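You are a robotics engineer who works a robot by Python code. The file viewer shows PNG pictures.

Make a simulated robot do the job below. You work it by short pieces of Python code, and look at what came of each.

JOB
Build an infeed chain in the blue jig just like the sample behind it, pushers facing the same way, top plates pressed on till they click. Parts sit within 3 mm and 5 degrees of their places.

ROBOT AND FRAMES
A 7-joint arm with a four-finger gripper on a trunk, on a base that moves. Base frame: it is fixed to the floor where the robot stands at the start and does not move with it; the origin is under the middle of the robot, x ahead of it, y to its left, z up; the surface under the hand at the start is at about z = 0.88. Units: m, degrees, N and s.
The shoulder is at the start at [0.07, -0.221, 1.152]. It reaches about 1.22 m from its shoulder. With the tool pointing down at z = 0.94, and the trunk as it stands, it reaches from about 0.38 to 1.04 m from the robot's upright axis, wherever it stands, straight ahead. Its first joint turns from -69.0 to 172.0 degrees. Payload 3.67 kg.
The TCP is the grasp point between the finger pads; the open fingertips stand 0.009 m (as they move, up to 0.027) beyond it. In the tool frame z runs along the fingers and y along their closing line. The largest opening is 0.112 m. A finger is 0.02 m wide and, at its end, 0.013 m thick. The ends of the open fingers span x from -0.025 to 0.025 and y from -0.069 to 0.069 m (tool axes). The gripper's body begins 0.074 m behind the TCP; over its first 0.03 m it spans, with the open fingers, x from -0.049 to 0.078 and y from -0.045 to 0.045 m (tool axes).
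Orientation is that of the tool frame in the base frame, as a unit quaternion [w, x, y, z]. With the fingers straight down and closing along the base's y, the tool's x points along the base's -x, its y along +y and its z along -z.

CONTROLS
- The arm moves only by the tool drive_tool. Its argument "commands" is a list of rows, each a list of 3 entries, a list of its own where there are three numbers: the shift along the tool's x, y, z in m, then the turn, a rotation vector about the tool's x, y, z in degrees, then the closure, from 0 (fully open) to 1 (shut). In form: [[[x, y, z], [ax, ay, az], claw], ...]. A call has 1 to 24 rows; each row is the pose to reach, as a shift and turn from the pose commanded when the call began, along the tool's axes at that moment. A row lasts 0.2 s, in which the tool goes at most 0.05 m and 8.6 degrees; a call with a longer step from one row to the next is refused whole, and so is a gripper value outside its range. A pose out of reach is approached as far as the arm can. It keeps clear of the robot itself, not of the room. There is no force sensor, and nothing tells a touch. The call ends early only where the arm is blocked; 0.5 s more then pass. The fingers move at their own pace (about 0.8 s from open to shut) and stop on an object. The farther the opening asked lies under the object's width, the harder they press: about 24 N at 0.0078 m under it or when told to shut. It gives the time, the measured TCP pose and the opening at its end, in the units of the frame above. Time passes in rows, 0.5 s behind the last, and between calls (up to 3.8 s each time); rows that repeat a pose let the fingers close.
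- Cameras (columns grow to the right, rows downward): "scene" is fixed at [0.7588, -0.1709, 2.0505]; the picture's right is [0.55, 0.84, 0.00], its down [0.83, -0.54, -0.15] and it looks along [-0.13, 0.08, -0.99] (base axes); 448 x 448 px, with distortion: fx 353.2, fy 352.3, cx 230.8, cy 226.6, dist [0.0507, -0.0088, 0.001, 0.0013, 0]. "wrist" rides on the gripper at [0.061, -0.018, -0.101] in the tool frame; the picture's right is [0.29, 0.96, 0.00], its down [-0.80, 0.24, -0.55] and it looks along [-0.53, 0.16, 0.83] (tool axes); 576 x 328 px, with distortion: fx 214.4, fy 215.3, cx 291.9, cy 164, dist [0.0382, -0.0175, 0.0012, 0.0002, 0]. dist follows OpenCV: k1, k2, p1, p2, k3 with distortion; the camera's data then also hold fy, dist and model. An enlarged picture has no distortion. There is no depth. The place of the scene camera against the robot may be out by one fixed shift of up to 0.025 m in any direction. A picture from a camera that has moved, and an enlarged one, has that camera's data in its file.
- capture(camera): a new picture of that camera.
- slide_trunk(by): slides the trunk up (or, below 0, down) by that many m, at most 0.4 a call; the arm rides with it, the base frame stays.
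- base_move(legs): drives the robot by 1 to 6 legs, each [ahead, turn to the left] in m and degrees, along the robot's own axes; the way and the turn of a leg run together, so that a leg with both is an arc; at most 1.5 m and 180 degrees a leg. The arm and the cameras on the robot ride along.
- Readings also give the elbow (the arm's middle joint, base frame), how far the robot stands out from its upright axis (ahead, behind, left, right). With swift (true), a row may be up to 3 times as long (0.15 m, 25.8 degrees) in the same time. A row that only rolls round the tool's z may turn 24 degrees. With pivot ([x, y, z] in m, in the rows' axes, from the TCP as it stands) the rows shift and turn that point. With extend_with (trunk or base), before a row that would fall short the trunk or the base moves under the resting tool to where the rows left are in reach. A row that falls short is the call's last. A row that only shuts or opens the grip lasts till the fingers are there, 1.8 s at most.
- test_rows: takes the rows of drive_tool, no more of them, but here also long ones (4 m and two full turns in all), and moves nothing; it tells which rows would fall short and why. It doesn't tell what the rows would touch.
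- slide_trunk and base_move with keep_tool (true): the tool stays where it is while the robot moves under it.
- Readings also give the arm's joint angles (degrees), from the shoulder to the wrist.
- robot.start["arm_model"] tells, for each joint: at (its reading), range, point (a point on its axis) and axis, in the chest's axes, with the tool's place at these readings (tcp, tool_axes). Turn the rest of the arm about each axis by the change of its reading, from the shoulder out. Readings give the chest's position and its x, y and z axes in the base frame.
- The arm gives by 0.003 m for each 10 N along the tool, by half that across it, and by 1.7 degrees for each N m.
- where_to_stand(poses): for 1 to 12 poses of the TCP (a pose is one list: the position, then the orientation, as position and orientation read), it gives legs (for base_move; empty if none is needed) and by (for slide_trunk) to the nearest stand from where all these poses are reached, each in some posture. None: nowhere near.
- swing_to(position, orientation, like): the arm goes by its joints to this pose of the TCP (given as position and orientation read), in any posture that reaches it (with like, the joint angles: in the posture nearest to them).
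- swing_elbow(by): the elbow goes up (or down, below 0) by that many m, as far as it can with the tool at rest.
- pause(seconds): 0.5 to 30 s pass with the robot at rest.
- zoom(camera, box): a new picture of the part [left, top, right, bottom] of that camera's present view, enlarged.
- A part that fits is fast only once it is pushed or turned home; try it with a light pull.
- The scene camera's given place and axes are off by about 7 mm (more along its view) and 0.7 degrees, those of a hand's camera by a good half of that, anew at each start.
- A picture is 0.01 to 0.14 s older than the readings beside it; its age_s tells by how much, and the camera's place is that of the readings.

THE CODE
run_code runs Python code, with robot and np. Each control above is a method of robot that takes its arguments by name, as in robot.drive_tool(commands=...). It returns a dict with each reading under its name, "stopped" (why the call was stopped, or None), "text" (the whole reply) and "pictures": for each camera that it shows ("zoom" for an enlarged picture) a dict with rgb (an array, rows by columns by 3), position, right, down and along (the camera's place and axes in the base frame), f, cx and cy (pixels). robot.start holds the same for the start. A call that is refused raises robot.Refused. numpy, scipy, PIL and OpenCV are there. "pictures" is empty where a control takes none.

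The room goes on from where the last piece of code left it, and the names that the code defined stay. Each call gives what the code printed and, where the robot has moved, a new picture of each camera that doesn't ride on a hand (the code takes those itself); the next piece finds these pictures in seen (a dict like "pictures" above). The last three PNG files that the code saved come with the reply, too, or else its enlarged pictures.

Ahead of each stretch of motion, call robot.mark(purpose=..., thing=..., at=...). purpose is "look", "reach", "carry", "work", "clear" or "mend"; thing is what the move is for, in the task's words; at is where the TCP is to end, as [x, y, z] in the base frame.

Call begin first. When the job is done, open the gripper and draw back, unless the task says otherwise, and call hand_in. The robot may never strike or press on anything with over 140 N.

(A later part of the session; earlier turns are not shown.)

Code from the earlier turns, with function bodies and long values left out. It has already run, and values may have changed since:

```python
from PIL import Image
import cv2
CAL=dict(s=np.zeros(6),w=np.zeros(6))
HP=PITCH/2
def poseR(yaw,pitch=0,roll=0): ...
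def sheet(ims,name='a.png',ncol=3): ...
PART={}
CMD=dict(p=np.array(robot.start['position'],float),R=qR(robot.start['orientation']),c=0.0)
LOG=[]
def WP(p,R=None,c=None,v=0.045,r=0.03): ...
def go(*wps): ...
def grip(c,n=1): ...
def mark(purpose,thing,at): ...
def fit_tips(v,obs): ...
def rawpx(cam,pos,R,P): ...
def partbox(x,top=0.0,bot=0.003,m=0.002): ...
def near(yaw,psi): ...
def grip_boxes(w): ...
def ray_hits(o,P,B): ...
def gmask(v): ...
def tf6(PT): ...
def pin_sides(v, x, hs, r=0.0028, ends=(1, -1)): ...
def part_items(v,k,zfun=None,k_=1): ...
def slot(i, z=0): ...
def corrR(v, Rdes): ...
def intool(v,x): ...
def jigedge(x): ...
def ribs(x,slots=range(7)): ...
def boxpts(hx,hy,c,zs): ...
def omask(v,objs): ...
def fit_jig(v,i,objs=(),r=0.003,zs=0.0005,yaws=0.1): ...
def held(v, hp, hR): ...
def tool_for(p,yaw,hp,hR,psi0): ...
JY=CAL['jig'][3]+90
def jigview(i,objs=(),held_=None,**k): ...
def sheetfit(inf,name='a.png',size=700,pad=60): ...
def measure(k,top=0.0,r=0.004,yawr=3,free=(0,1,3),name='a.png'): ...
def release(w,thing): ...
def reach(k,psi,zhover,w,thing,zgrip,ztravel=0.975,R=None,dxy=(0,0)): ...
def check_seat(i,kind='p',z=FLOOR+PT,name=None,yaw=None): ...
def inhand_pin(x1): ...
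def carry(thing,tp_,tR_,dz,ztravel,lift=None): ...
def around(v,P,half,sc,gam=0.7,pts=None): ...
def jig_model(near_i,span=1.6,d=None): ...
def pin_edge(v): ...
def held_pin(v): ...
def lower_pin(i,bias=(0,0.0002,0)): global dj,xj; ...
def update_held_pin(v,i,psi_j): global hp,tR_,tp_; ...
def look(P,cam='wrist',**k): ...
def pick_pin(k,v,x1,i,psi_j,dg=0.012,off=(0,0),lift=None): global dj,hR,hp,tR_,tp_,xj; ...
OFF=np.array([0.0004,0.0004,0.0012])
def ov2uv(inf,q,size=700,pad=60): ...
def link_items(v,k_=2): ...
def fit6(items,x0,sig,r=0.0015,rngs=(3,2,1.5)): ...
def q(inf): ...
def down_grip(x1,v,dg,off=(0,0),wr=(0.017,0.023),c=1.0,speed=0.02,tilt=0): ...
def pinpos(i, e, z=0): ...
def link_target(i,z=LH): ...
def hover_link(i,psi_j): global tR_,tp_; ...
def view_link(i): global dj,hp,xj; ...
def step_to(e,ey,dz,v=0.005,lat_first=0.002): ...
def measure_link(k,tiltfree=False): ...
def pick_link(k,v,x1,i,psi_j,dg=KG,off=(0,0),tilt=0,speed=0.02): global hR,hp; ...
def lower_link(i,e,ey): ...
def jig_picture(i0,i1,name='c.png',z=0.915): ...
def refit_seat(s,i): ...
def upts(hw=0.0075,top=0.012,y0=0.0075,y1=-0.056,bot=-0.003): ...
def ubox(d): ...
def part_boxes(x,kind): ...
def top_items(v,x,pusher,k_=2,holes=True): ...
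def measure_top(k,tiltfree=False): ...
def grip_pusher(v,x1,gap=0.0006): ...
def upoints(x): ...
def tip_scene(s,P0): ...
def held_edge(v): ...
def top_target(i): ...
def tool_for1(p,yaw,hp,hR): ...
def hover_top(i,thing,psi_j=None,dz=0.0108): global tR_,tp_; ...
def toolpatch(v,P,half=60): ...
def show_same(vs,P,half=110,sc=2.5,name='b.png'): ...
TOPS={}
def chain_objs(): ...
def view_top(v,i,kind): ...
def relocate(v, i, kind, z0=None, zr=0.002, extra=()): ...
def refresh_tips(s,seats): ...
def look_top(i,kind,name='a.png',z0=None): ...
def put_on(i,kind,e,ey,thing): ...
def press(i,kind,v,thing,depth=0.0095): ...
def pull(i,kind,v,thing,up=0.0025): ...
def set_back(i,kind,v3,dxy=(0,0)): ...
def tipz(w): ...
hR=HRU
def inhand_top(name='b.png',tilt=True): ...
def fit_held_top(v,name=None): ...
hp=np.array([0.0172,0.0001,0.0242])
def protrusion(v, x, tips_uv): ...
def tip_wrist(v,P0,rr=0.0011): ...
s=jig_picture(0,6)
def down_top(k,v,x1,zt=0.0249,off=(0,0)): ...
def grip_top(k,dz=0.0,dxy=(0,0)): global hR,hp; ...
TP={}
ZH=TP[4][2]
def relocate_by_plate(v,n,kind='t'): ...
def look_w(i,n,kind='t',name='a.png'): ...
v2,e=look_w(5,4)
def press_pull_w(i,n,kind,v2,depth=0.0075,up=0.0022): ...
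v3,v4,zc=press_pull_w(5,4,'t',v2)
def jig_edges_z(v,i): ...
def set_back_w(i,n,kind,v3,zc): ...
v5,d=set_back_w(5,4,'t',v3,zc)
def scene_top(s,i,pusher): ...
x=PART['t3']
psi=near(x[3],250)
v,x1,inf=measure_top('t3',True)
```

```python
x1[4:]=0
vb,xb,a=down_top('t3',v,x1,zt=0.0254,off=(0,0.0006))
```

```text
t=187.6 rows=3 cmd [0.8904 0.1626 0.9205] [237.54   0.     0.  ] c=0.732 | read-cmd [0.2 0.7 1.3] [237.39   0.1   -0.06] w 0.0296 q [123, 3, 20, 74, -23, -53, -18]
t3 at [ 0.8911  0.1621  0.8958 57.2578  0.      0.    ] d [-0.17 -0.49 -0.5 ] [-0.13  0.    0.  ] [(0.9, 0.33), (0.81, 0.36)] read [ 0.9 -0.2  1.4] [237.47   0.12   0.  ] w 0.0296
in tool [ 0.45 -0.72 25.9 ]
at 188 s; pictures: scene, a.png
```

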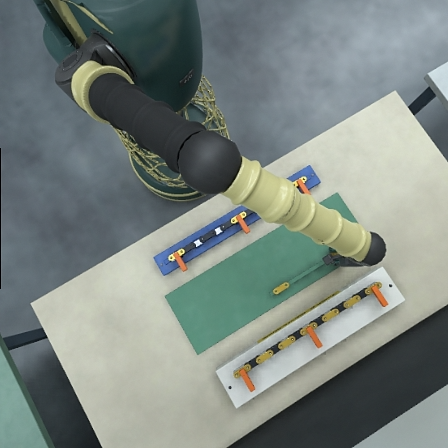

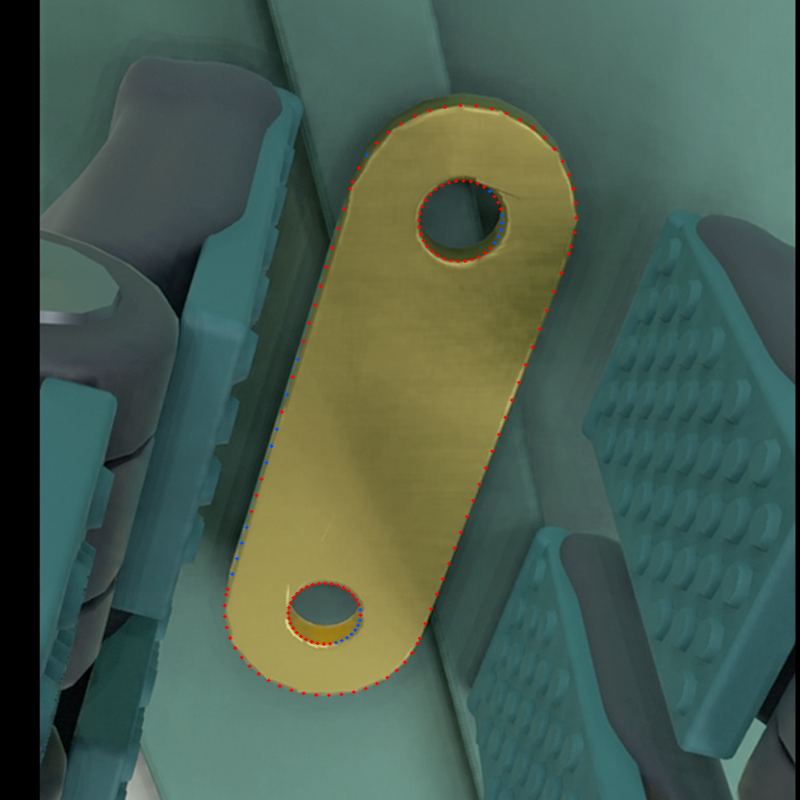

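```python
vg=grip_top('t3',-0.0007)
c,yaw=top_target(1);tp_,tR_=tool_for(c,yaw,hp,hR,268)
mark('carry','top plate',tp_)
go(WP(CMD['p']+[0,0,0.01],v=0.005))
vh,a,b,inf=inhand_top()
```

```text
t=188.5 rows=2 cmd [0.8904 0.1626 0.9198] [237.54   0.     0.  ] c=1.000 | read-cmd [-0.3  1.   1.6] [237.39   0.     0.  ] w 0.0181 q [123, 3, 20, 74, -23, -53, -18]
in tool [ 0.58 -0.02 25.09] [ 0.17 -0.45  0.03] [(0.38, 0.29), (0.62, 0.31)] w 0.0181
t=189.6 rows=3 cmd [0.8904 0.1626 0.9298] [237.54   0.     0.  ] c=1.000 | read-cmd [-0.3 -0.4 -0.5] [237.39   0.06   0.1 ] w 0.0181 q [123, 3, 21, 74, -24, -54, -18]
in tool [ 0.59 -0.08 24.98] [ 0.22 -0.61  0.08] [(0.48, 0.28), (0.57, 0.31)] w 0.0181
at 190 s; pictures: scene, b.png
```

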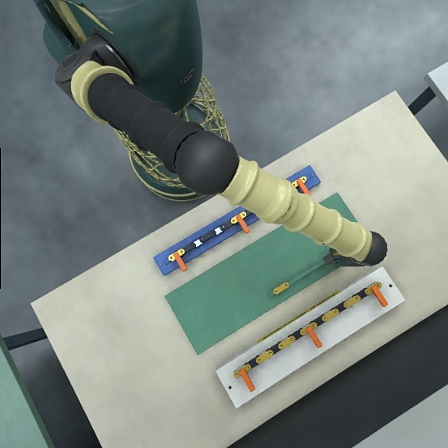

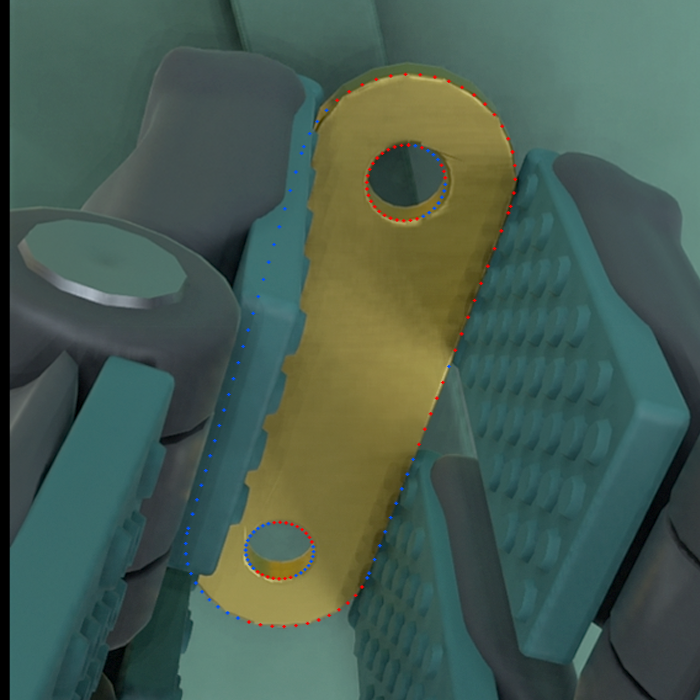

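```python
hp=np.array([a[0],0.0001,0.0251]); c,yaw=top_target(1);c[2]=ZH; tp_,tR_=tool_for(c,JY+0.7*(yaw-JY),hp,hR,268)
mark('carry','top plate',tp_); H=tp_+[0,0,0.0104]-OFF
go(WP(np.r_[CMD['p'][:2]+[-0.012,-0.015],0.975],r=0.025),WP(np.r_[H[:2],0.975],tR_,r=0.015),WP(H,v=0.015))
v,e=look_w(1,0,'u')
_,a,b,inf=fit_held_top(v,'b.png')
```

```text
t=192.8 rows=14 cmd [ 0.6143 -0.1885  0.9533] [268.23   0.     0.  ] c=1.000 | read-cmd [-0.1  1.3  0.4] [268.22   0.08  -0.08] w 0.0181 q [158, 29, -2, 130, -50, -34, -41]
real tool [ 0.6155 -0.1878  0.9548] -cmd [1.21 0.65 1.49] read [0.5 0.1 0.5] [(0.45, 0.24)] yaw -0.28
to go [ -0.75  -0.19 -10.69] yaw 0.17 tilt [ 0.14 -0.12]
in tool [ 0.55  0.12 25.3 ] [ 0.77 -0.27  4.51] [(0.35, 0.33), (0.56, 0.38)] w 0.0181
at 193 s; pictures: scene, a.png, b.png
```

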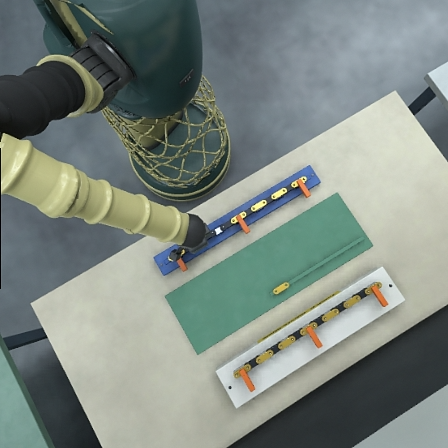

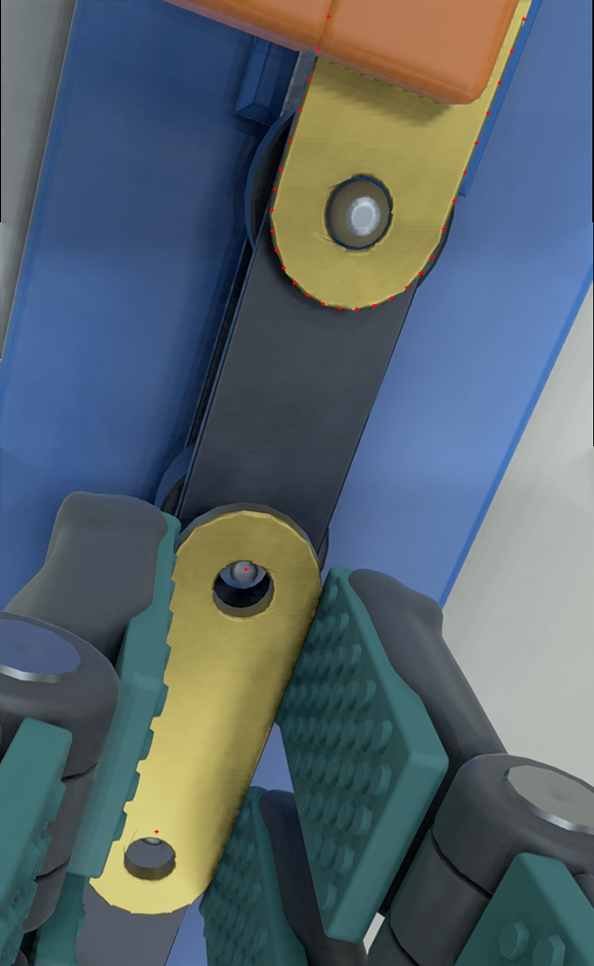

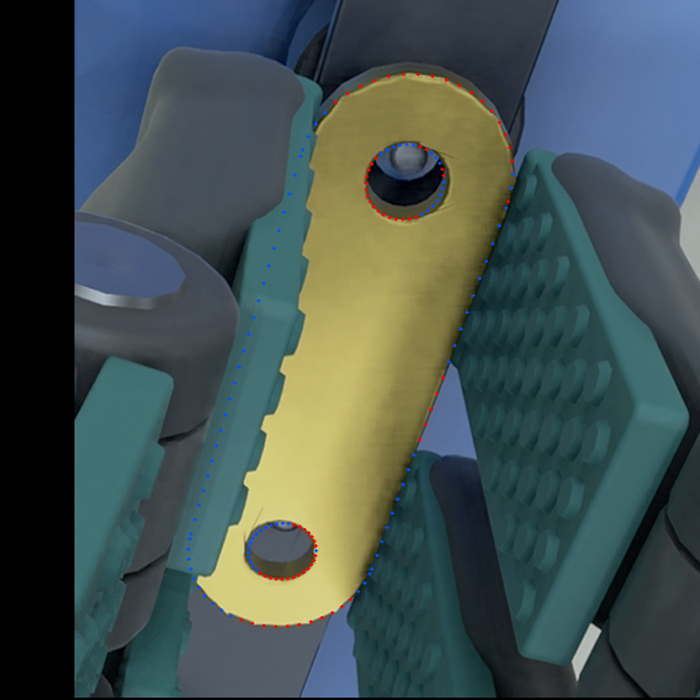

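```python
e=e+[0.0002,0,-0.0002]; mark('carry','top plate',v['TP']+e); step_to(e,0,-e[2],v=0.004)
v2,e=look_w(1,0,'u'); assert e[2]>-0.0025
v3,v4,zc=press_pull_w(1,0,'u',v2,up=0.0025)
print([round(jig_edges_z(v_,1)[0],4) for v_ in (v2,v3,v4)])
```

```text
t=193.7 rows=3 cmd [ 0.6137 -0.1887  0.9425] [268.23   0.     0.  ] c=1.000 | read-cmd [ 0.4 -0.   1. ] [268.22   0.     0.  ] w 0.0181 q [157, 28, -2, 131, -51, -33, -41]
real tool [ 0.6148 -0.1881  0.9446] -cmd [1.08 0.59 2.19] read [ 1.2 -0.7  1.4] [(0.45, 0.28)] yaw -0.22
to go [-0.14  0.03 -0.5 ] yaw 0.07 tilt [0.06 0.02]
t=194.5 rows=2 cmd [ 0.6137 -0.1887  0.9356] [268.23   0.     0.  ] c=1.000 | read-cmd [0.2 0.1 7.7] [268.38   0.08   0.24] w 0.0181 q [156, 28, -2, 130, -51, -33, -41]
real tool [ 0.6147 -0.1881  0.9447] -cmd [0.93 0.63 9.02] read [0.5 1.  9.9] [(0.44, 0.25)] yaw -0.09
to go [-0.05  0.02 -0.52] yaw 0.05 tilt [0.12 0.15]
in tool [ 0.63  0.05 25.27] [ 0.74 -0.72  0.47] [(0.38, 0.36), (0.49, 0.45)] w 0.0181
t=195.2 rows=2 cmd [ 0.6137 -0.1887  0.9466] [268.23   0.     0.  ] c=1.000 | read-cmd [ 1.3 -0.6 -1.6] [268.22  -0.16  -0.  ] w 0.0181 q [157, 29, -2, 130, -51, -34, -40]
real tool [ 0.6151 -0.1879  0.9455] -cmd [ 1.35  0.75 -1.14] read [ 1.4  0.1 -0.6] [(0.45, 0.25)] yaw -0.06
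to go [-0.35 -0.15 -1.36] yaw 0.11 tilt [ 0.02 -0.09]
in tool [ 0.65  0.02 25.17] [ 0.66 -0.66  0.88] [(0.38, 0.38), (0.44, 0.42)] w 0.0181
[np.float64(0.9457), np.float64(0.9455), np.float64(0.9471)]
at 195 s; pictures: scene, a.png, b.png
```

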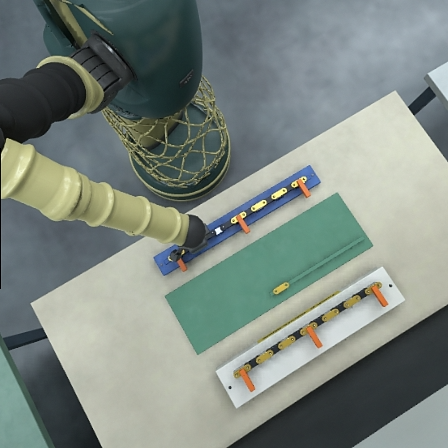

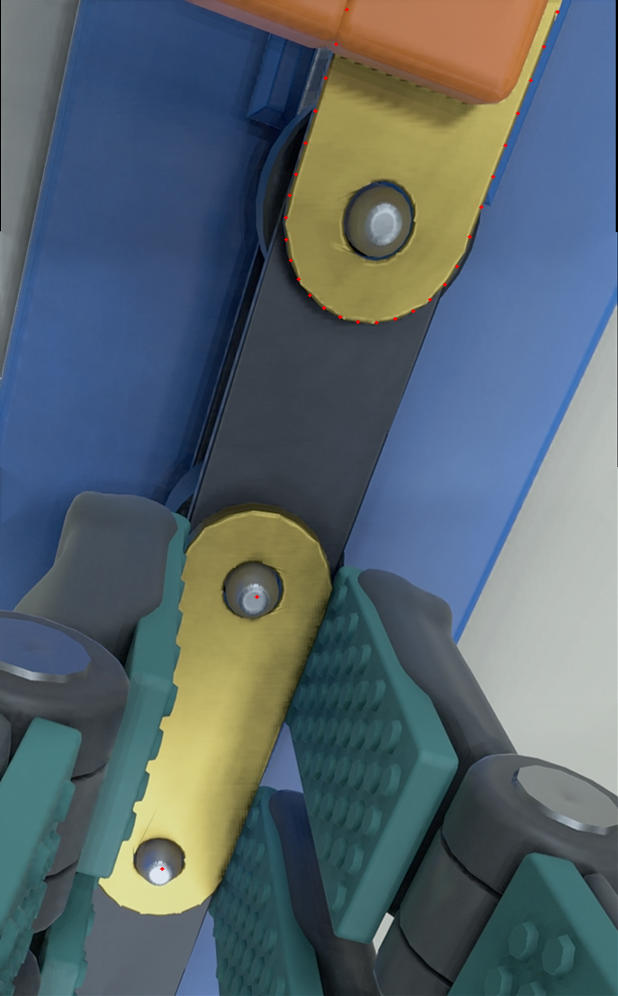

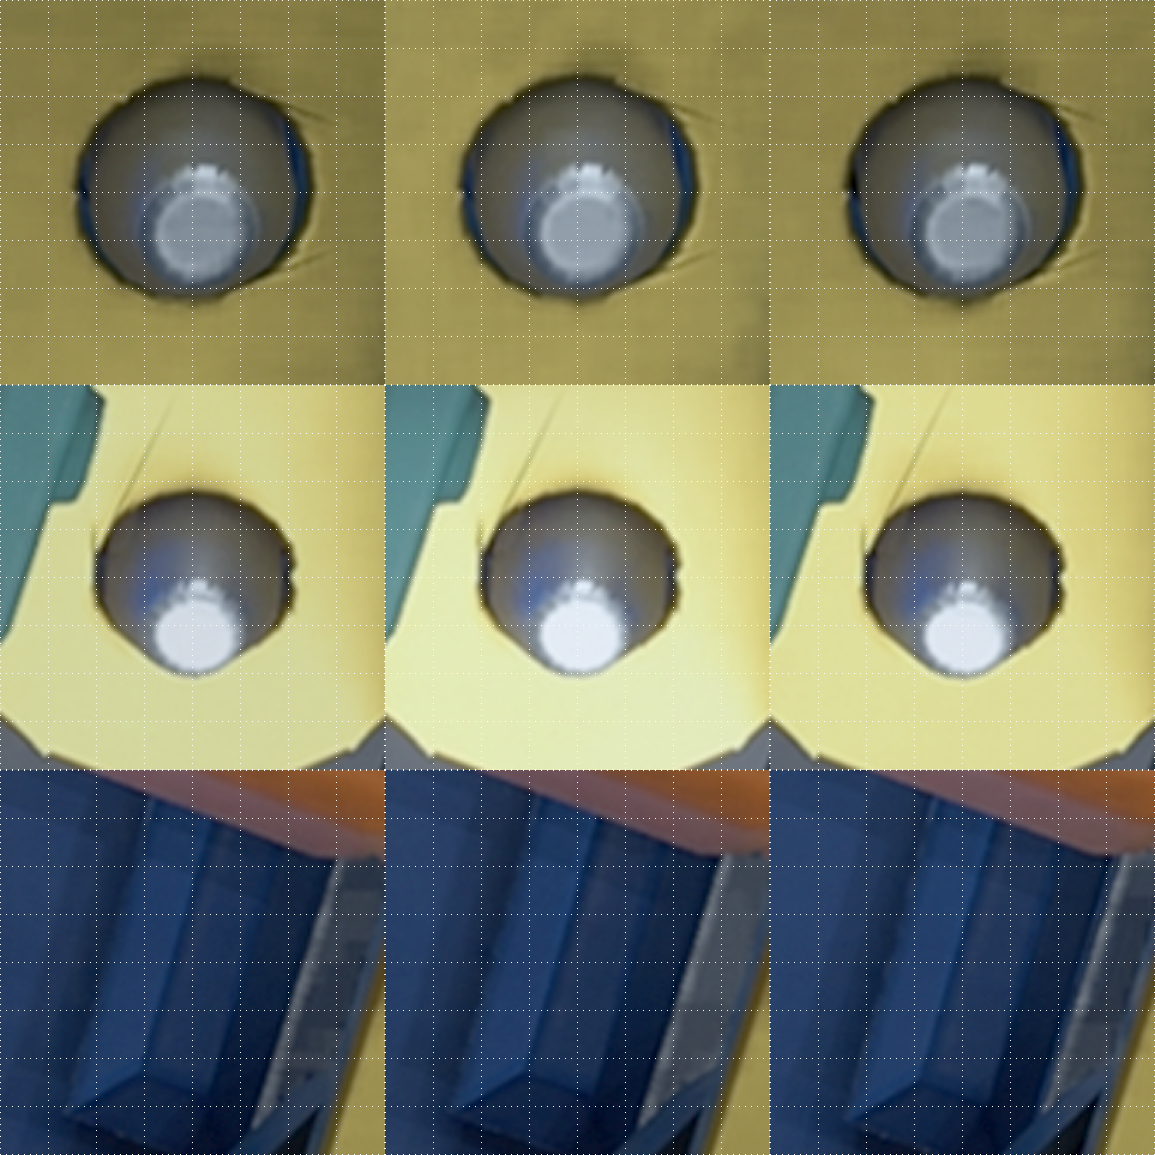

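```python
v5,d=set_back_w(1,0,'u',v3,zc); assert d<0.0008
TOPS[1]='t'; TP[1]=held(v5,hp,hR); TP[1][2]=ZH; TP[1][4:]=0; print(TP[1])
release(0.028,'top plate')
x=PART['t1'];psi=near(x[3],268)
reach('t1',psi,x[2]+0.012+0.0286,0.031,'top plate',x[2]+0.025,ztravel=0.975)
v,x1,inf=measure_top('t1')
s=jig_picture(0,6)
```

```text
t=195.8 rows=2 cmd [ 0.6137 -0.1887  0.9421] [268.23   0.     0.  ] c=1.000 | read-cmd [0.7 0.6 1.3] [268.22   0.08  -0.08] w 0.0181 q [157, 29, -2, 131, -52, -33, -40]
real tool [ 0.615  -0.188   0.9447] -cmd [1.33 0.65 2.57] read [0.9 1.1 1.2] [(0.43, 0.24)] yaw 0.06
to go [-0.37 -0.   -0.57] yaw 0.06 tilt [ 0.12 -0.02]
height against pressed pose 0.1482727063606415
[  0.6149  -0.1887   0.919  -91.7043   0.       0.    ]
t=196.4 rows=1 cmd [ 0.6137 -0.1887  0.9421] [268.23   0.     0.  ] c=0.750 | read-cmd [ 0.5 -0.   1.1] [268.22   0.    -0.16] w 0.0276 q [156, 29, -2, 130, -52, -33, -40]
t=199.1 rows=11 cmd [ 0.8795 -0.0461  0.936 ] [268.   0.   0.] c=0.723 | read-cmd [0.3 0.6 0.2] [268.06  -0.16  -0.  ] w 0.0303 q [130, 22, 18, 89, -38, -51, -51]
t1 at [ 0.8786 -0.0453  0.8963 88.0392  0.     -0.    ] d [-1.35  0.37 -0.27] [ 0.04 -0.   -0.  ] [(0.96, 0.32), (0.79, 0.47)] read [1.8 1.3 0.7] [268.18  -0.3   -0.08] w 0.0303
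at 199 s; pictures: scene, a.png, c.png
```

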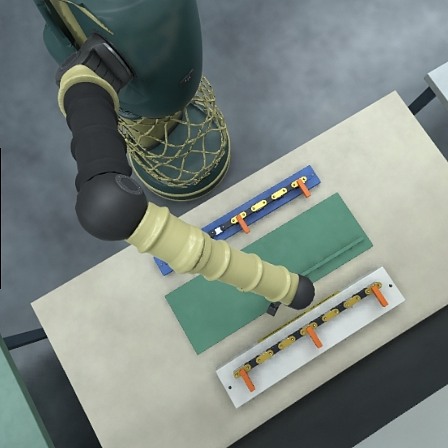

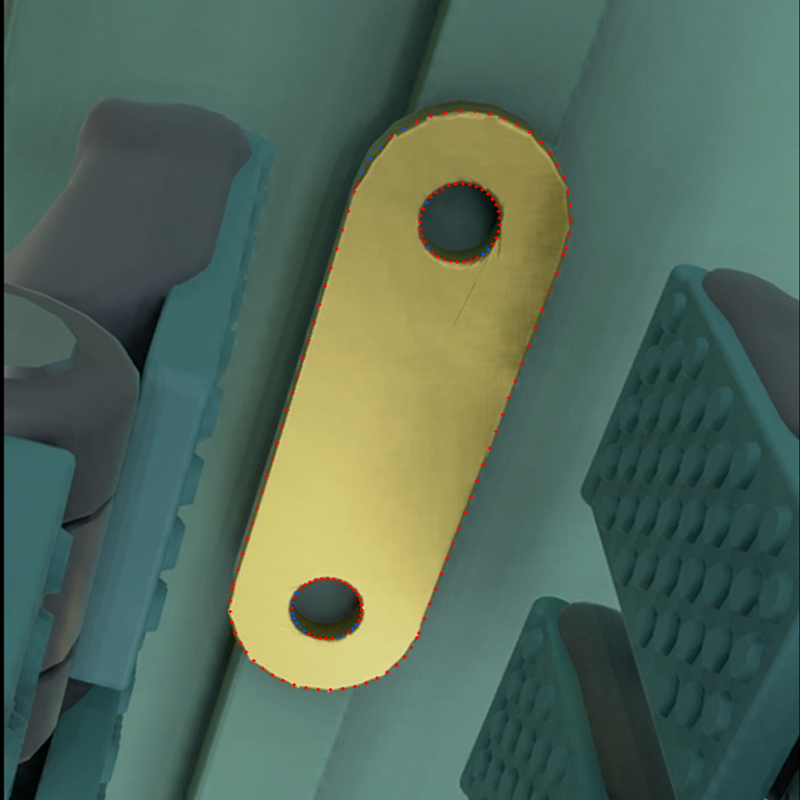

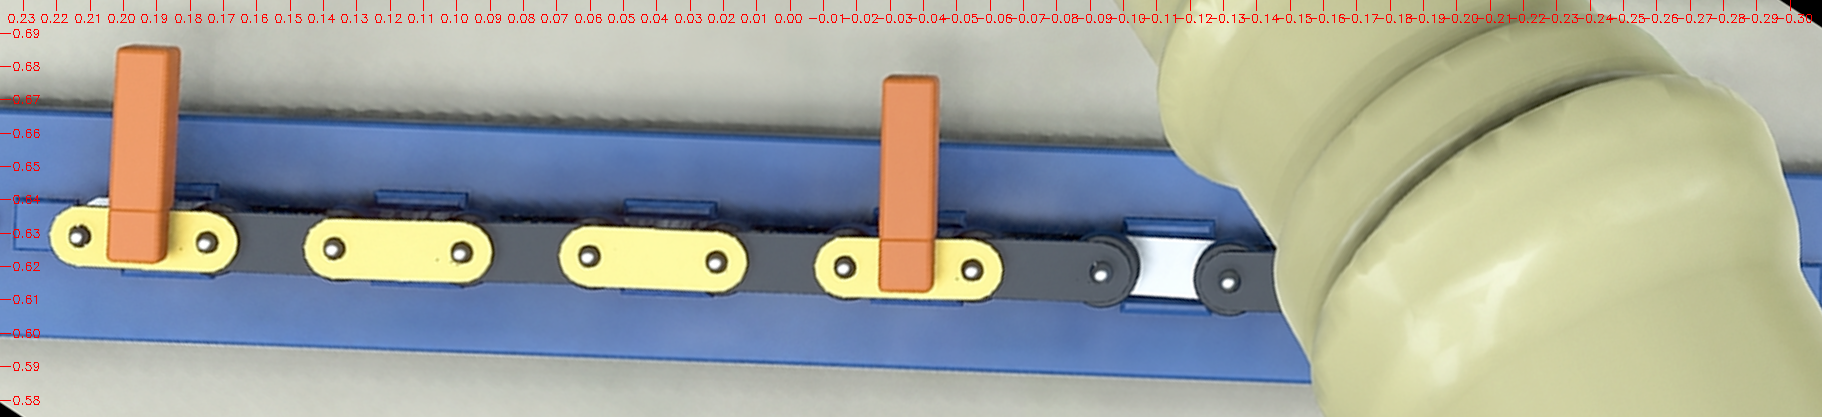

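```python
refresh_tips(s,(2,))
vb,xb,a=down_top('t1',v,x1,zt=0.0251)
dz=0.025-a[2]; assert abs(dz)<0.0015
vg=grip_top('t1',dz if abs(dz)>0.0005 else 0)
hp=np.array([hp[0],0.0001,hp[2]]); c,yaw=top_target(2);c[2]=ZH; tp_,tR_=tool_for(c,JY+0.7*(yaw-JY),hp,hR,268)
carry('top plate',tp_,tR_,0.0104,0.975)
v,e=look_w(2,1,'t')
_,a,b,inf=fit_held_top(v,'b.png')
```

```text
(2, -1) [-0.08  0.02] (2, 1) [-0.02  0.  ] 
t=200.0 rows=3 cmd [ 0.8782 -0.0457  0.9202] [267.85   0.     0.  ] c=0.723 | read-cmd [ 0.3  0.7 -0.6] [267.73   0.17  -0.16] w 0.0303 q [129, 22, 18, 89, -38, -50, -50]
t1 at [ 0.8787 -0.0455  0.8967 87.9541 -0.     -0.    ] d [ 0.18 -0.17  0.38] [-0.09 -0.   -0.  ] [(0.98, 0.3), (0.65, 0.47)] read [ 1.   1.7 -0.5] [267.66   0.22  -0.37] w 0.0303
in tool [ 0.07 -0.34 24.72]
t=200.8 rows=1 cmd [ 0.8782 -0.0457  0.9202] [267.85   0.     0.  ] c=1.000 | read-cmd [-0.2  0.8 -0.7] [267.73   0.17  -0.16] w 0.0179 q [129, 22, 18, 89, -38, -50, -50]
in tool [ 0.34  0.1  24.01] [ 0.52 -0.3   0.26] [(0.33, 0.36), (0.79, 0.43)] w 0.0179
t=203.3 rows=10 cmd [ 0.617  -0.1126  0.9523] [266.93   0.     0.  ] c=1.000 | read-cmd [-0.7 -0.6  1. ] [267.16  -0.16  -0.  ] w 0.0179 q [153, 23, 6, 129, -46, -33, -35]
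real tool [ 0.6181 -0.1129  0.9544] -cmd [ 1.15 -0.32  2.09] read [ 1.1 -1.   1.5] [(0.49, 0.24)] yaw 0.0
to go [ -0.72   0.71 -11.29] yaw -0.76 tilt [-0.01 -0.08]
in tool [ 0.24  0.17 24.28] [ 0.64 -0.08  1.89] [(0.34, 0.42), (0.51, 0.37)] w 0.0179
at 203 s; pictures: scene, a.png, b.png
```

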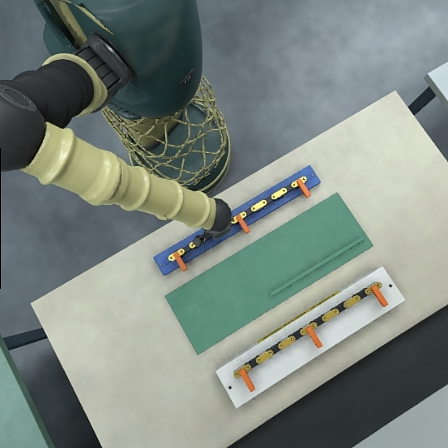

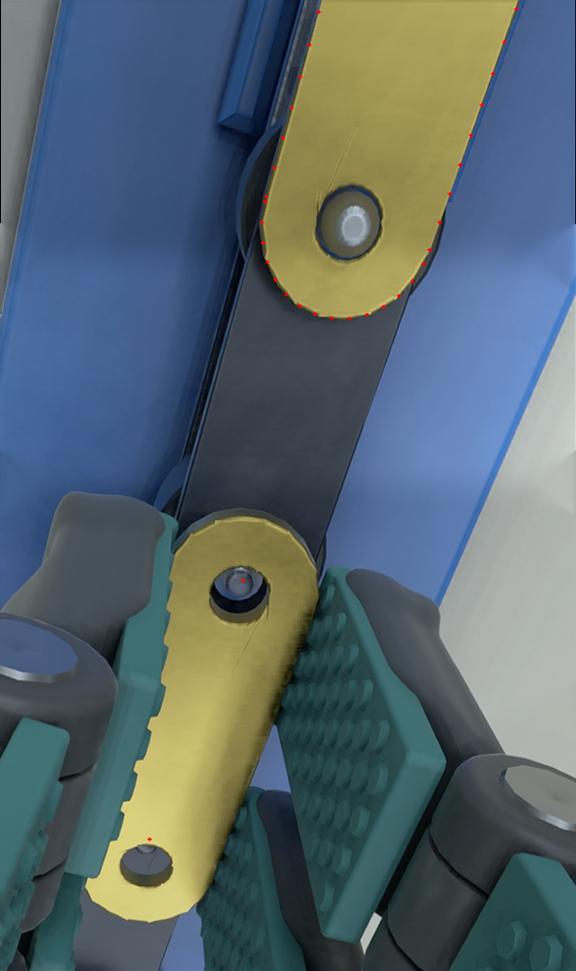

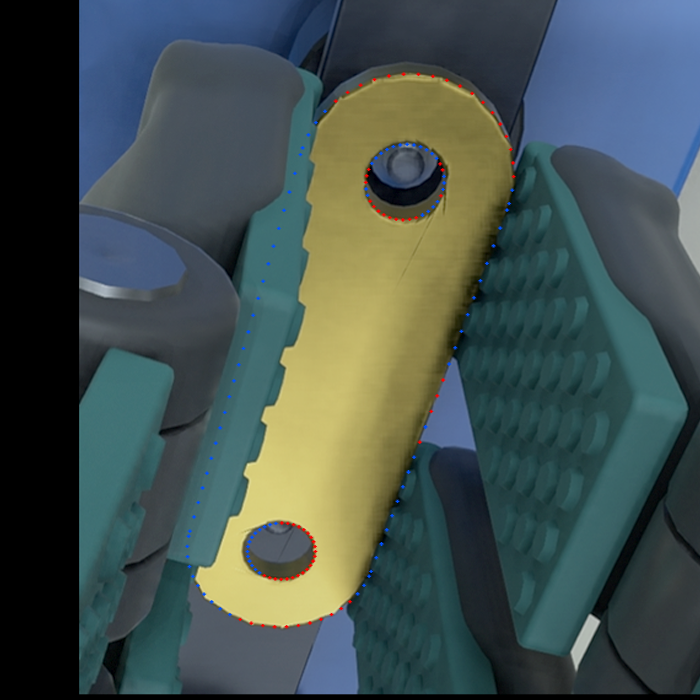

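```python
import inspect
print(CMD, TOPS)
v,e=look_w(2,1,'t')
print(e, v['TP'])
```

```text
{'p': array([ 0.617 , -0.1126,  0.9523]), 'R': array([[-0.0535, -0.9986,  0.    ],
       [-0.9986,  0.0535,  0.    ],
       [-0.    ,  0.    , -1.    ]]), 'c': 1.0} {3: 'u', 0: 'u', 6: 'u', 4: 't', 5: 't', 1: 't'}
real tool [ 0.6181 -0.1129  0.9543] -cmd [ 1.15 -0.31  2.07] read [ 1.1 -1.   1.5] [(0.49, 0.23)] yaw 0.0
to go [ -0.72   0.71 -11.27] yaw -0.76 tilt [-0.01 -0.08]
[-0.0007  0.0007 -0.0113] [ 0.6181 -0.1129  0.9543]
at 203 s; pictures: a.png
```

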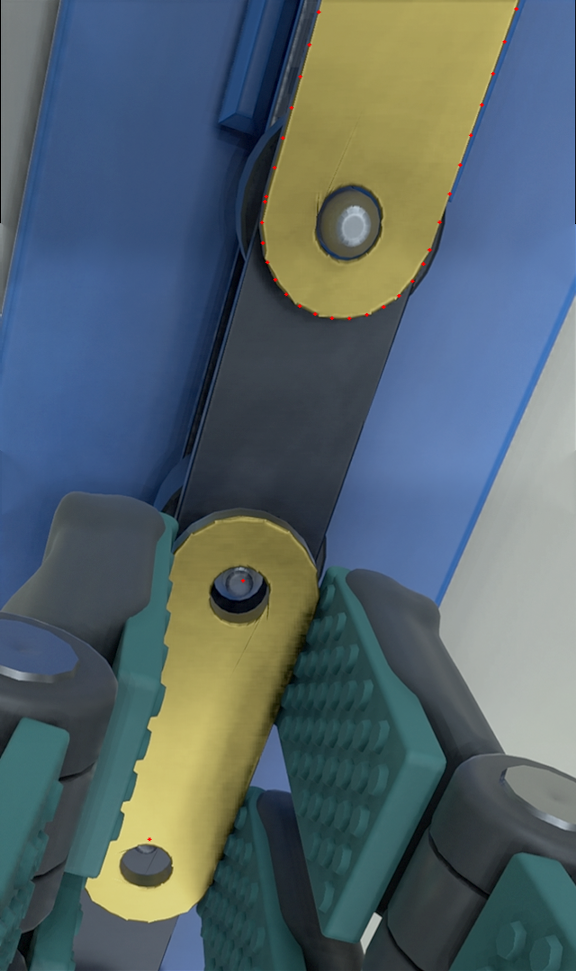

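```python
e=e+[0.0004,-0.0001,0]
mark('carry','top plate',v['TP']+e); step_to(e,0,-e[2],v=0.004)
v2,e=look_w(2,1,'t'); fit_held_top(v2)
```

```text
t=204.2 rows=3 cmd [ 0.6166 -0.112   0.941 ] [266.93   0.     0.  ] c=1.000 | read-cmd [1.2 0.3 1.5] [266.68  -0.08  -0.08] w 0.0179 q [152, 22, 6, 129, -47, -31, -34]
real tool [ 0.6182 -0.1116  0.9437] -cmd [1.6  0.35 2.68] read [ 1.5 -0.6  2.2] [(0.46, 0.25)] yaw -0.09
to go [-0.88 -0.55 -0.61] yaw -0.19 tilt [ 0.02 -0.01]
in tool [ 0.41  0.03 23.85] [ 0.81 -0.8   0.26] [(0.34, 0.36), (0.46, 0.42)] w 0.0179
at 204 s; pictures: scene, a.png
```

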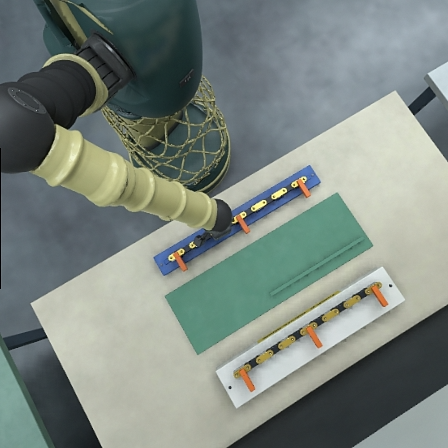

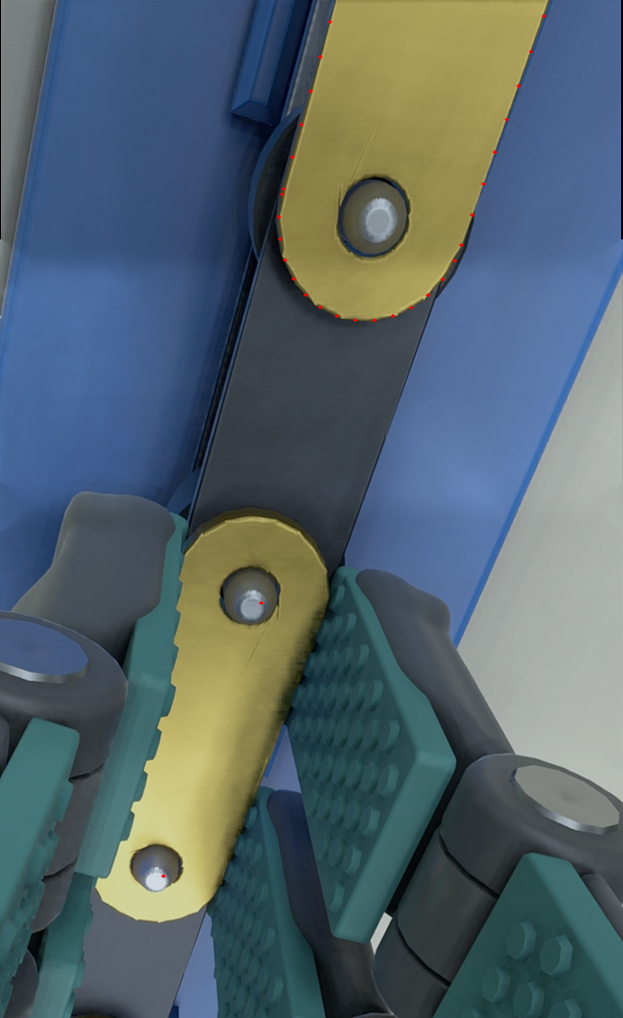

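```python
assert e[2]>-0.0025
v3,v4,zc=press_pull_w(2,1,'t',v2,up=0.0025)
print([jig_edges_z(v_,2) for v_ in (v2,v3,v4)])
```

```text
t=204.7 rows=2 cmd [ 0.6166 -0.112   0.9347] [266.93   0.     0.  ] c=1.000 | read-cmd [0.9 0.3 7.7] [266.68   0.07   0.25] w 0.0179 q [152, 22, 5, 129, -47, -31, -34]
real tool [ 0.6181 -0.1116  0.9436] -cmd [1.42 0.35 8.89] read [1.1 0.6 8.2] [(0.45, 0.28)] yaw -0.27
to go [-0.79 -0.54 -0.5 ] yaw -0.14 tilt [0.02 0.2 ]
in tool [ 0.38  0.06 23.95] [ 0.73 -0.71  0.19] [(0.32, 0.34), (0.46, 0.44)] w 0.0179
t=205.6 rows=2 cmd [ 0.6166 -0.112   0.9457] [266.93   0.     0.  ] c=1.000 | read-cmd [-1.4  1.  -0.3] [266.76  -0.08   0.08] w 0.0179 q [152, 22, 6, 129, -46, -32, -34]
real tool [ 0.6179 -0.1119  0.9468] -cmd [1.28 0.05 1.1 ] read [ 0.3 -0.2 -1.4] [(0.47, 0.27)] yaw 0.01
to go [-0.58 -0.31 -3.71] yaw -0.22 tilt [-0.11  0.02]
in tool [ 0.5   0.06 23.68] [ 0.56 -0.58  2.14] [(0.34, 0.37), (0.71, 0.48)] w 0.0179
[(np.float64(0.9444813681833816), np.int64(19), np.int64(28), 0.1), (np.float64(0.9444212414363974), np.int64(21), np.int64(31), 0.1), (np.float64(0.9473092805860566), np.int64(18), np.int64(27), 0.1)]
at 206 s; pictures: scene, a.png, b.png
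```

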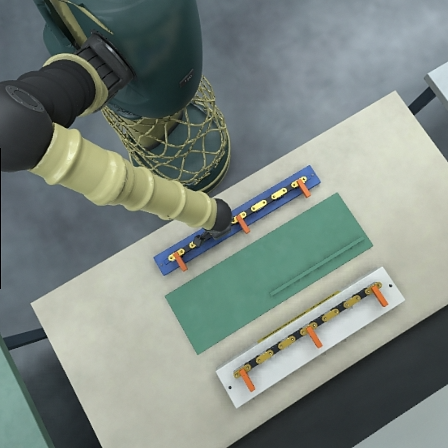

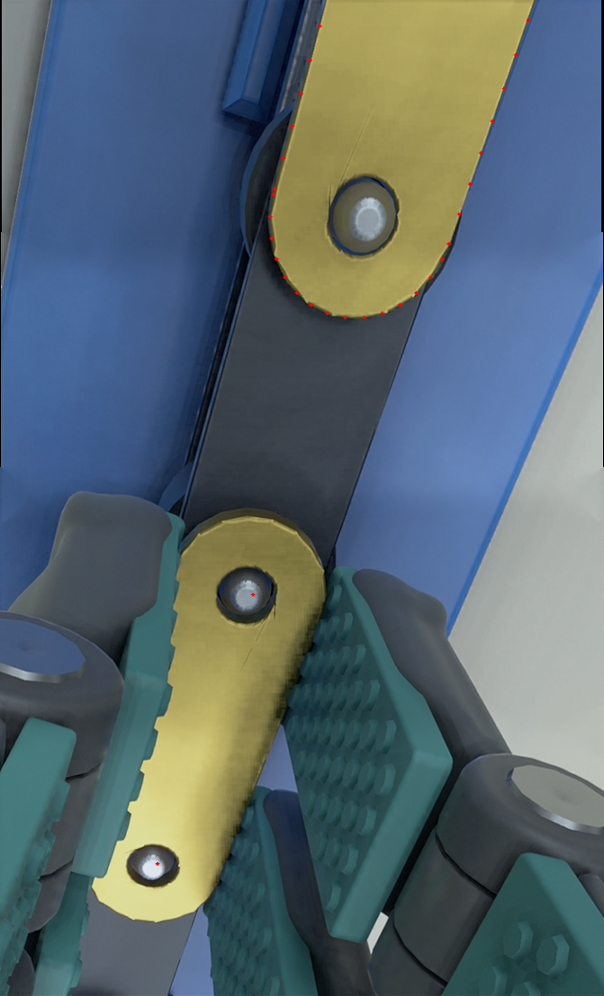

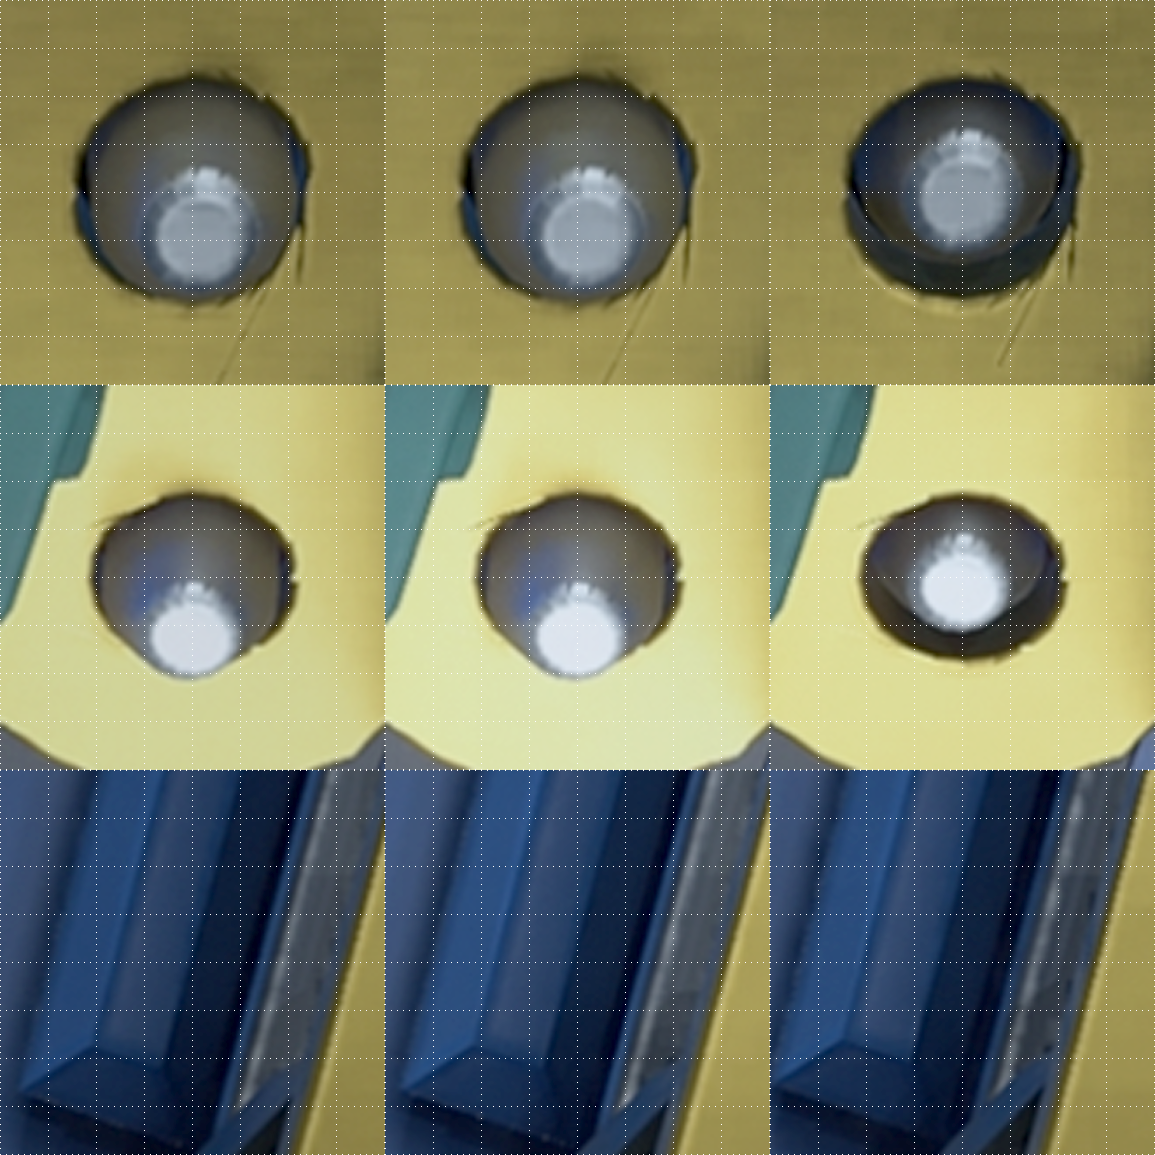

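```python
for k in ['v2','v3','v4','v5','vf','vh','vg3','vg2']:
    x=globals()[k]; print(k,x['rgb'].shape,x['TP'],x.get('w'),x['cmd'])
Image.fromarray(v3['rgb']).save('a.png'); Image.fromarray(v5['rgb']).save('b.png')
```

```text
v2 (1132, 693, 3) [ 0.6182 -0.1116  0.9437] 0.0179 [ 0.6166 -0.112   0.941 ]
v3 (1168, 726, 3) [ 0.6181 -0.1116  0.9436] 0.0179 [ 0.6166 -0.112   0.9347]
v4 (1107, 672, 3) [ 0.6179 -0.1119  0.9468] 0.0179 [ 0.6166 -0.112   0.9457]
v5 (1131, 710, 3) [ 0.615  -0.188   0.9447] 0.0181 [ 0.6137 -0.1887  0.9421]
vf (631, 796, 3) [0.9203 0.0765 0.9251] 0.0662 [0.9199 0.0761 0.9239]
vh (652, 576, 3) [0.8908 0.163  0.931 ] 0.0181 [0.8904 0.1626 0.9298]
vg3 (461, 704, 3) [ 0.8505 -0.1446  0.9161] 0.0163 [ 0.8501 -0.145   0.9149]
vg2 (461, 704, 3) [ 0.8748 -0.3625  0.9163] 0.0159 [ 0.8744 -0.3629  0.9151]
at 206 s; pictures: a.png, b.png
```

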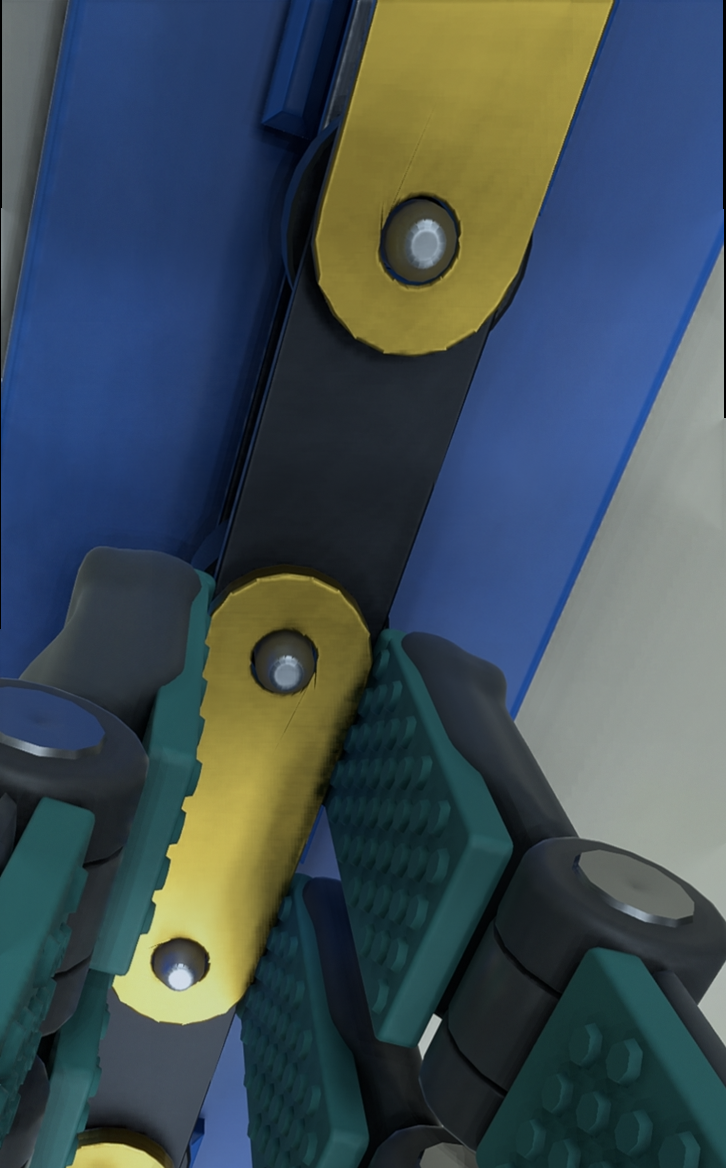

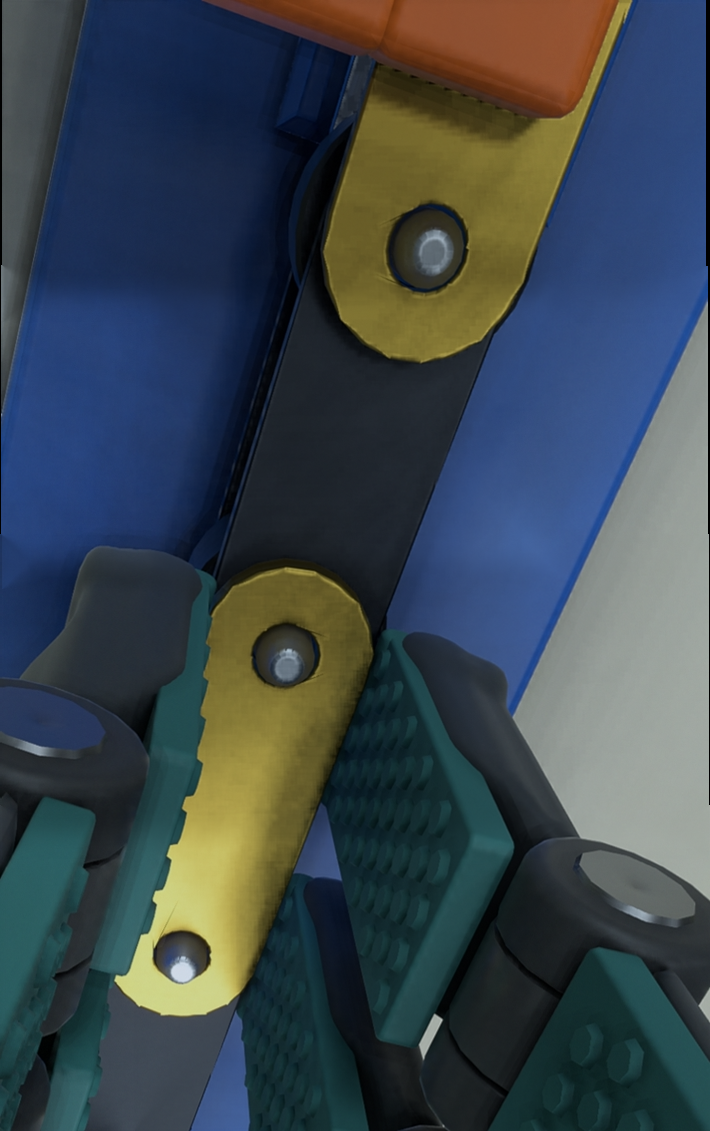

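```python
ims=[]
res={}
for nm,v_,h0 in (('seat2 pressed',v3,hp),('seat1 home',v5,hp+[0,0,0.001])):
    x0=held(v_,h0,hR); x,inf=fit6(top_items(v_,x0,False),x0,[.003,.003,.002,2,3,3],r=0.001); a_,b_=intool(v_,x)
    print(nm,'in tool',np.round(a_*1e3,2),q(inf),'plate z',x[2],x[3:])
    tips=[]
    for e_ in (-1,1):
        P0=x[:3]+poseR(*x[3:6])@[e_*HP,0,0]+[0,0,0.0032]
        tips.append((e_,tip_wrist(v_,P0)))
    print(' protrusion',protrusion(v_,x,tips))
    for sx in (1,-1):
        P_=a_+[sx*0.019,0,0]
        im=(255*(cv2.resize(toolpatch(v_,P_,55),None,fx=4.5,fy=4.5,interpolation=cv2.INTER_CUBIC)/255.)**0.7).astype(np.uint8)
        for t in range(0,im.shape[0],45): im[t,::6]=(255,255,255); im[::6,t]=(255,255,255)
        ims.append(im)
sheet(ims,'b.png',2)
for l in LOG[-40:]: print(round(l[0],1),np.round(l[1],4),round(l[3],2),np.round((l[4]-l[1])*1e3,1),l[6])
```

```text
seat2 pressed in tool [ 0.38  0.06 23.95] [(0.32, 0.34), (0.46, 0.44)] plate z 0.9196045188808493 [-92.6254  -0.7353   0.385 ]
 protrusion [(np.float64(3.59), [0.9, 0.0]), (np.float64(3.57), [-1.2, 0.2])]
seat1 home in tool [ 0.68  0.03 25.07] [(0.4, 0.39), (0.46, 0.42)] plate z 0.919646345583082 [-90.9802  -0.8931   1.0024]
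 protrusion [(np.float64(3.7), [0.6, 0.0]), (np.float64(3.67), [-1.0, 0.1])]
158.6 [0.628  0.1929 0.9368] 1.0 [ 0.4 -0.1  9. ] 0.0163
159.6 [0.628  0.1929 0.9492] 1.0 [ 0.8  0.2 -0.8] 0.0163
160.0 [0.628  0.1929 0.9452] 1.0 [ 0.4 -0.3  1.2] 0.0163
160.6 [0.628  0.1929 0.9452] 0.75 [-0.2  1.6  1.3] 0.0272
163.3 [0.9199 0.0761 0.9239] 0.41 [ 0.9  0.2 -0.1] 0.0662
164.0 [0.9194 0.0775 0.9101] 0.41 [-0.   0.9  0.4] 0.0662
165.0 [0.9194 0.0772 0.909 ] 1.0 [0.1 0.8 2.7] 0.0545
166.1 [0.9194 0.0772 0.923 ] 1.0 [ 1.5  0.  -0.3] 0.0545
168.7 [0.6398 0.0391 0.9526] 1.0 [-0.3  0.4  0.7] 0.0545
169.6 [0.6394 0.0394 0.9416] 1.0 [-0.1 -0.3  1.3] 0.0545
170.5 [0.6394 0.0394 0.9325] 1.0 [-0.3  0.2  8.9] 0.0545
171.5 [0.6394 0.0394 0.9446] 1.0 [ 1.1 -0.1 -0. ] 0.0545
172.2 [0.6394 0.0394 0.9404] 1.0 [-0.3 -0.1  1.6] 0.0545
172.8 [0.6394 0.0394 0.9404] 0.45 [0.6 0.1 0.9] 0.0619
176.3 [0.8894 0.2236 0.936 ] 0.71 [1.1 1.  1.1] 0.0325
177.2 [0.8883 0.2252 0.9199] 0.71 [-0.6 -0.2 -0.7] 0.0325
178.1 [0.8883 0.2252 0.9206] 1.0 [0.9 0.4 0.6] 0.018
180.6 [0.6254 0.1163 0.953 ] 1.0 [-0.3  0.1  0.5] 0.018
181.5 [0.6243 0.1168 0.9424] 1.0 [ 1.4 -0.4  0.8] 0.018
182.0 [0.6243 0.1168 0.9361] 1.0 [ 1.2 -0.4  7. ] 0.018
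182.9 [0.6243 0.1168 0.9468] 1.0 [ 0.6  0.8 -2. ] 0.018
183.4 [0.6243 0.1168 0.9426] 1.0 [1.4 0.9 1.1] 0.018
184.0 [0.6243 0.1168 0.9426] 0.75 [0.3 0.5 0.3] 0.0276
186.6 [0.8921 0.1615 0.936 ] 0.73 [ 0.3 -0.2  1.8] 0.0296
187.6 [0.8904 0.1626 0.9205] 0.73 [0.2 0.7 1.3] 0.0296
188.5 [0.8904 0.1626 0.9198] 1.0 [-0.3  1.   1.6] 0.0181
189.6 [0.8904 0.1626 0.9298] 1.0 [-0.3 -0.4 -0.5] 0.0181
192.8 [ 0.6143 -0.1885  0.9533] 1.0 [-0.1  1.3  0.4] 0.0181
193.7 [ 0.6137 -0.1887  0.9425] 1.0 [ 0.4 -0.   1. ] 0.0181
194.5 [ 0.6137 -0.1887  0.9356] 1.0 [0.2 0.1 7.7] 0.0181
195.2 [ 0.6137 -0.1887  0.9466] 1.0 [ 1.3 -0.6 -1.6] 0.0181
195.8 [ 0.6137 -0.1887  0.9421] 1.0 [0.7 0.6 1.3] 0.0181
196.4 [ 0.6137 -0.1887  0.9421] 0.75 [ 0.5 -0.   1.1] 0.0276
199.1 [ 0.8795 -0.0461  0.936 ] 0.72 [0.3 0.6 0.2] 0.0303
200.0 [ 0.8782 -0.0457  0.9202] 0.72 [ 0.3  0.7 -0.6] 0.0303
200.8 [ 0.8782 -0.0457  0.9202] 1.0 [-0.2  0.8 -0.7] 0.0179
203.3 [ 0.617  -0.1126  0.9523] 1.0 [-0.7 -0.6  1. ] 0.0179
204.2 [ 0.6166 -0.112   0.941 ] 1.0 [1.2 0.3 1.5] 0.0179
204.7 [ 0.6166 -0.112   0.9347] 1.0 [0.9 0.3 7.7] 0.0179
205.6 [ 0.6166 -0.112   0.9457] 1.0 [-1.4  1.  -0.3] 0.0179
at 206 s; pictures: b.png
```

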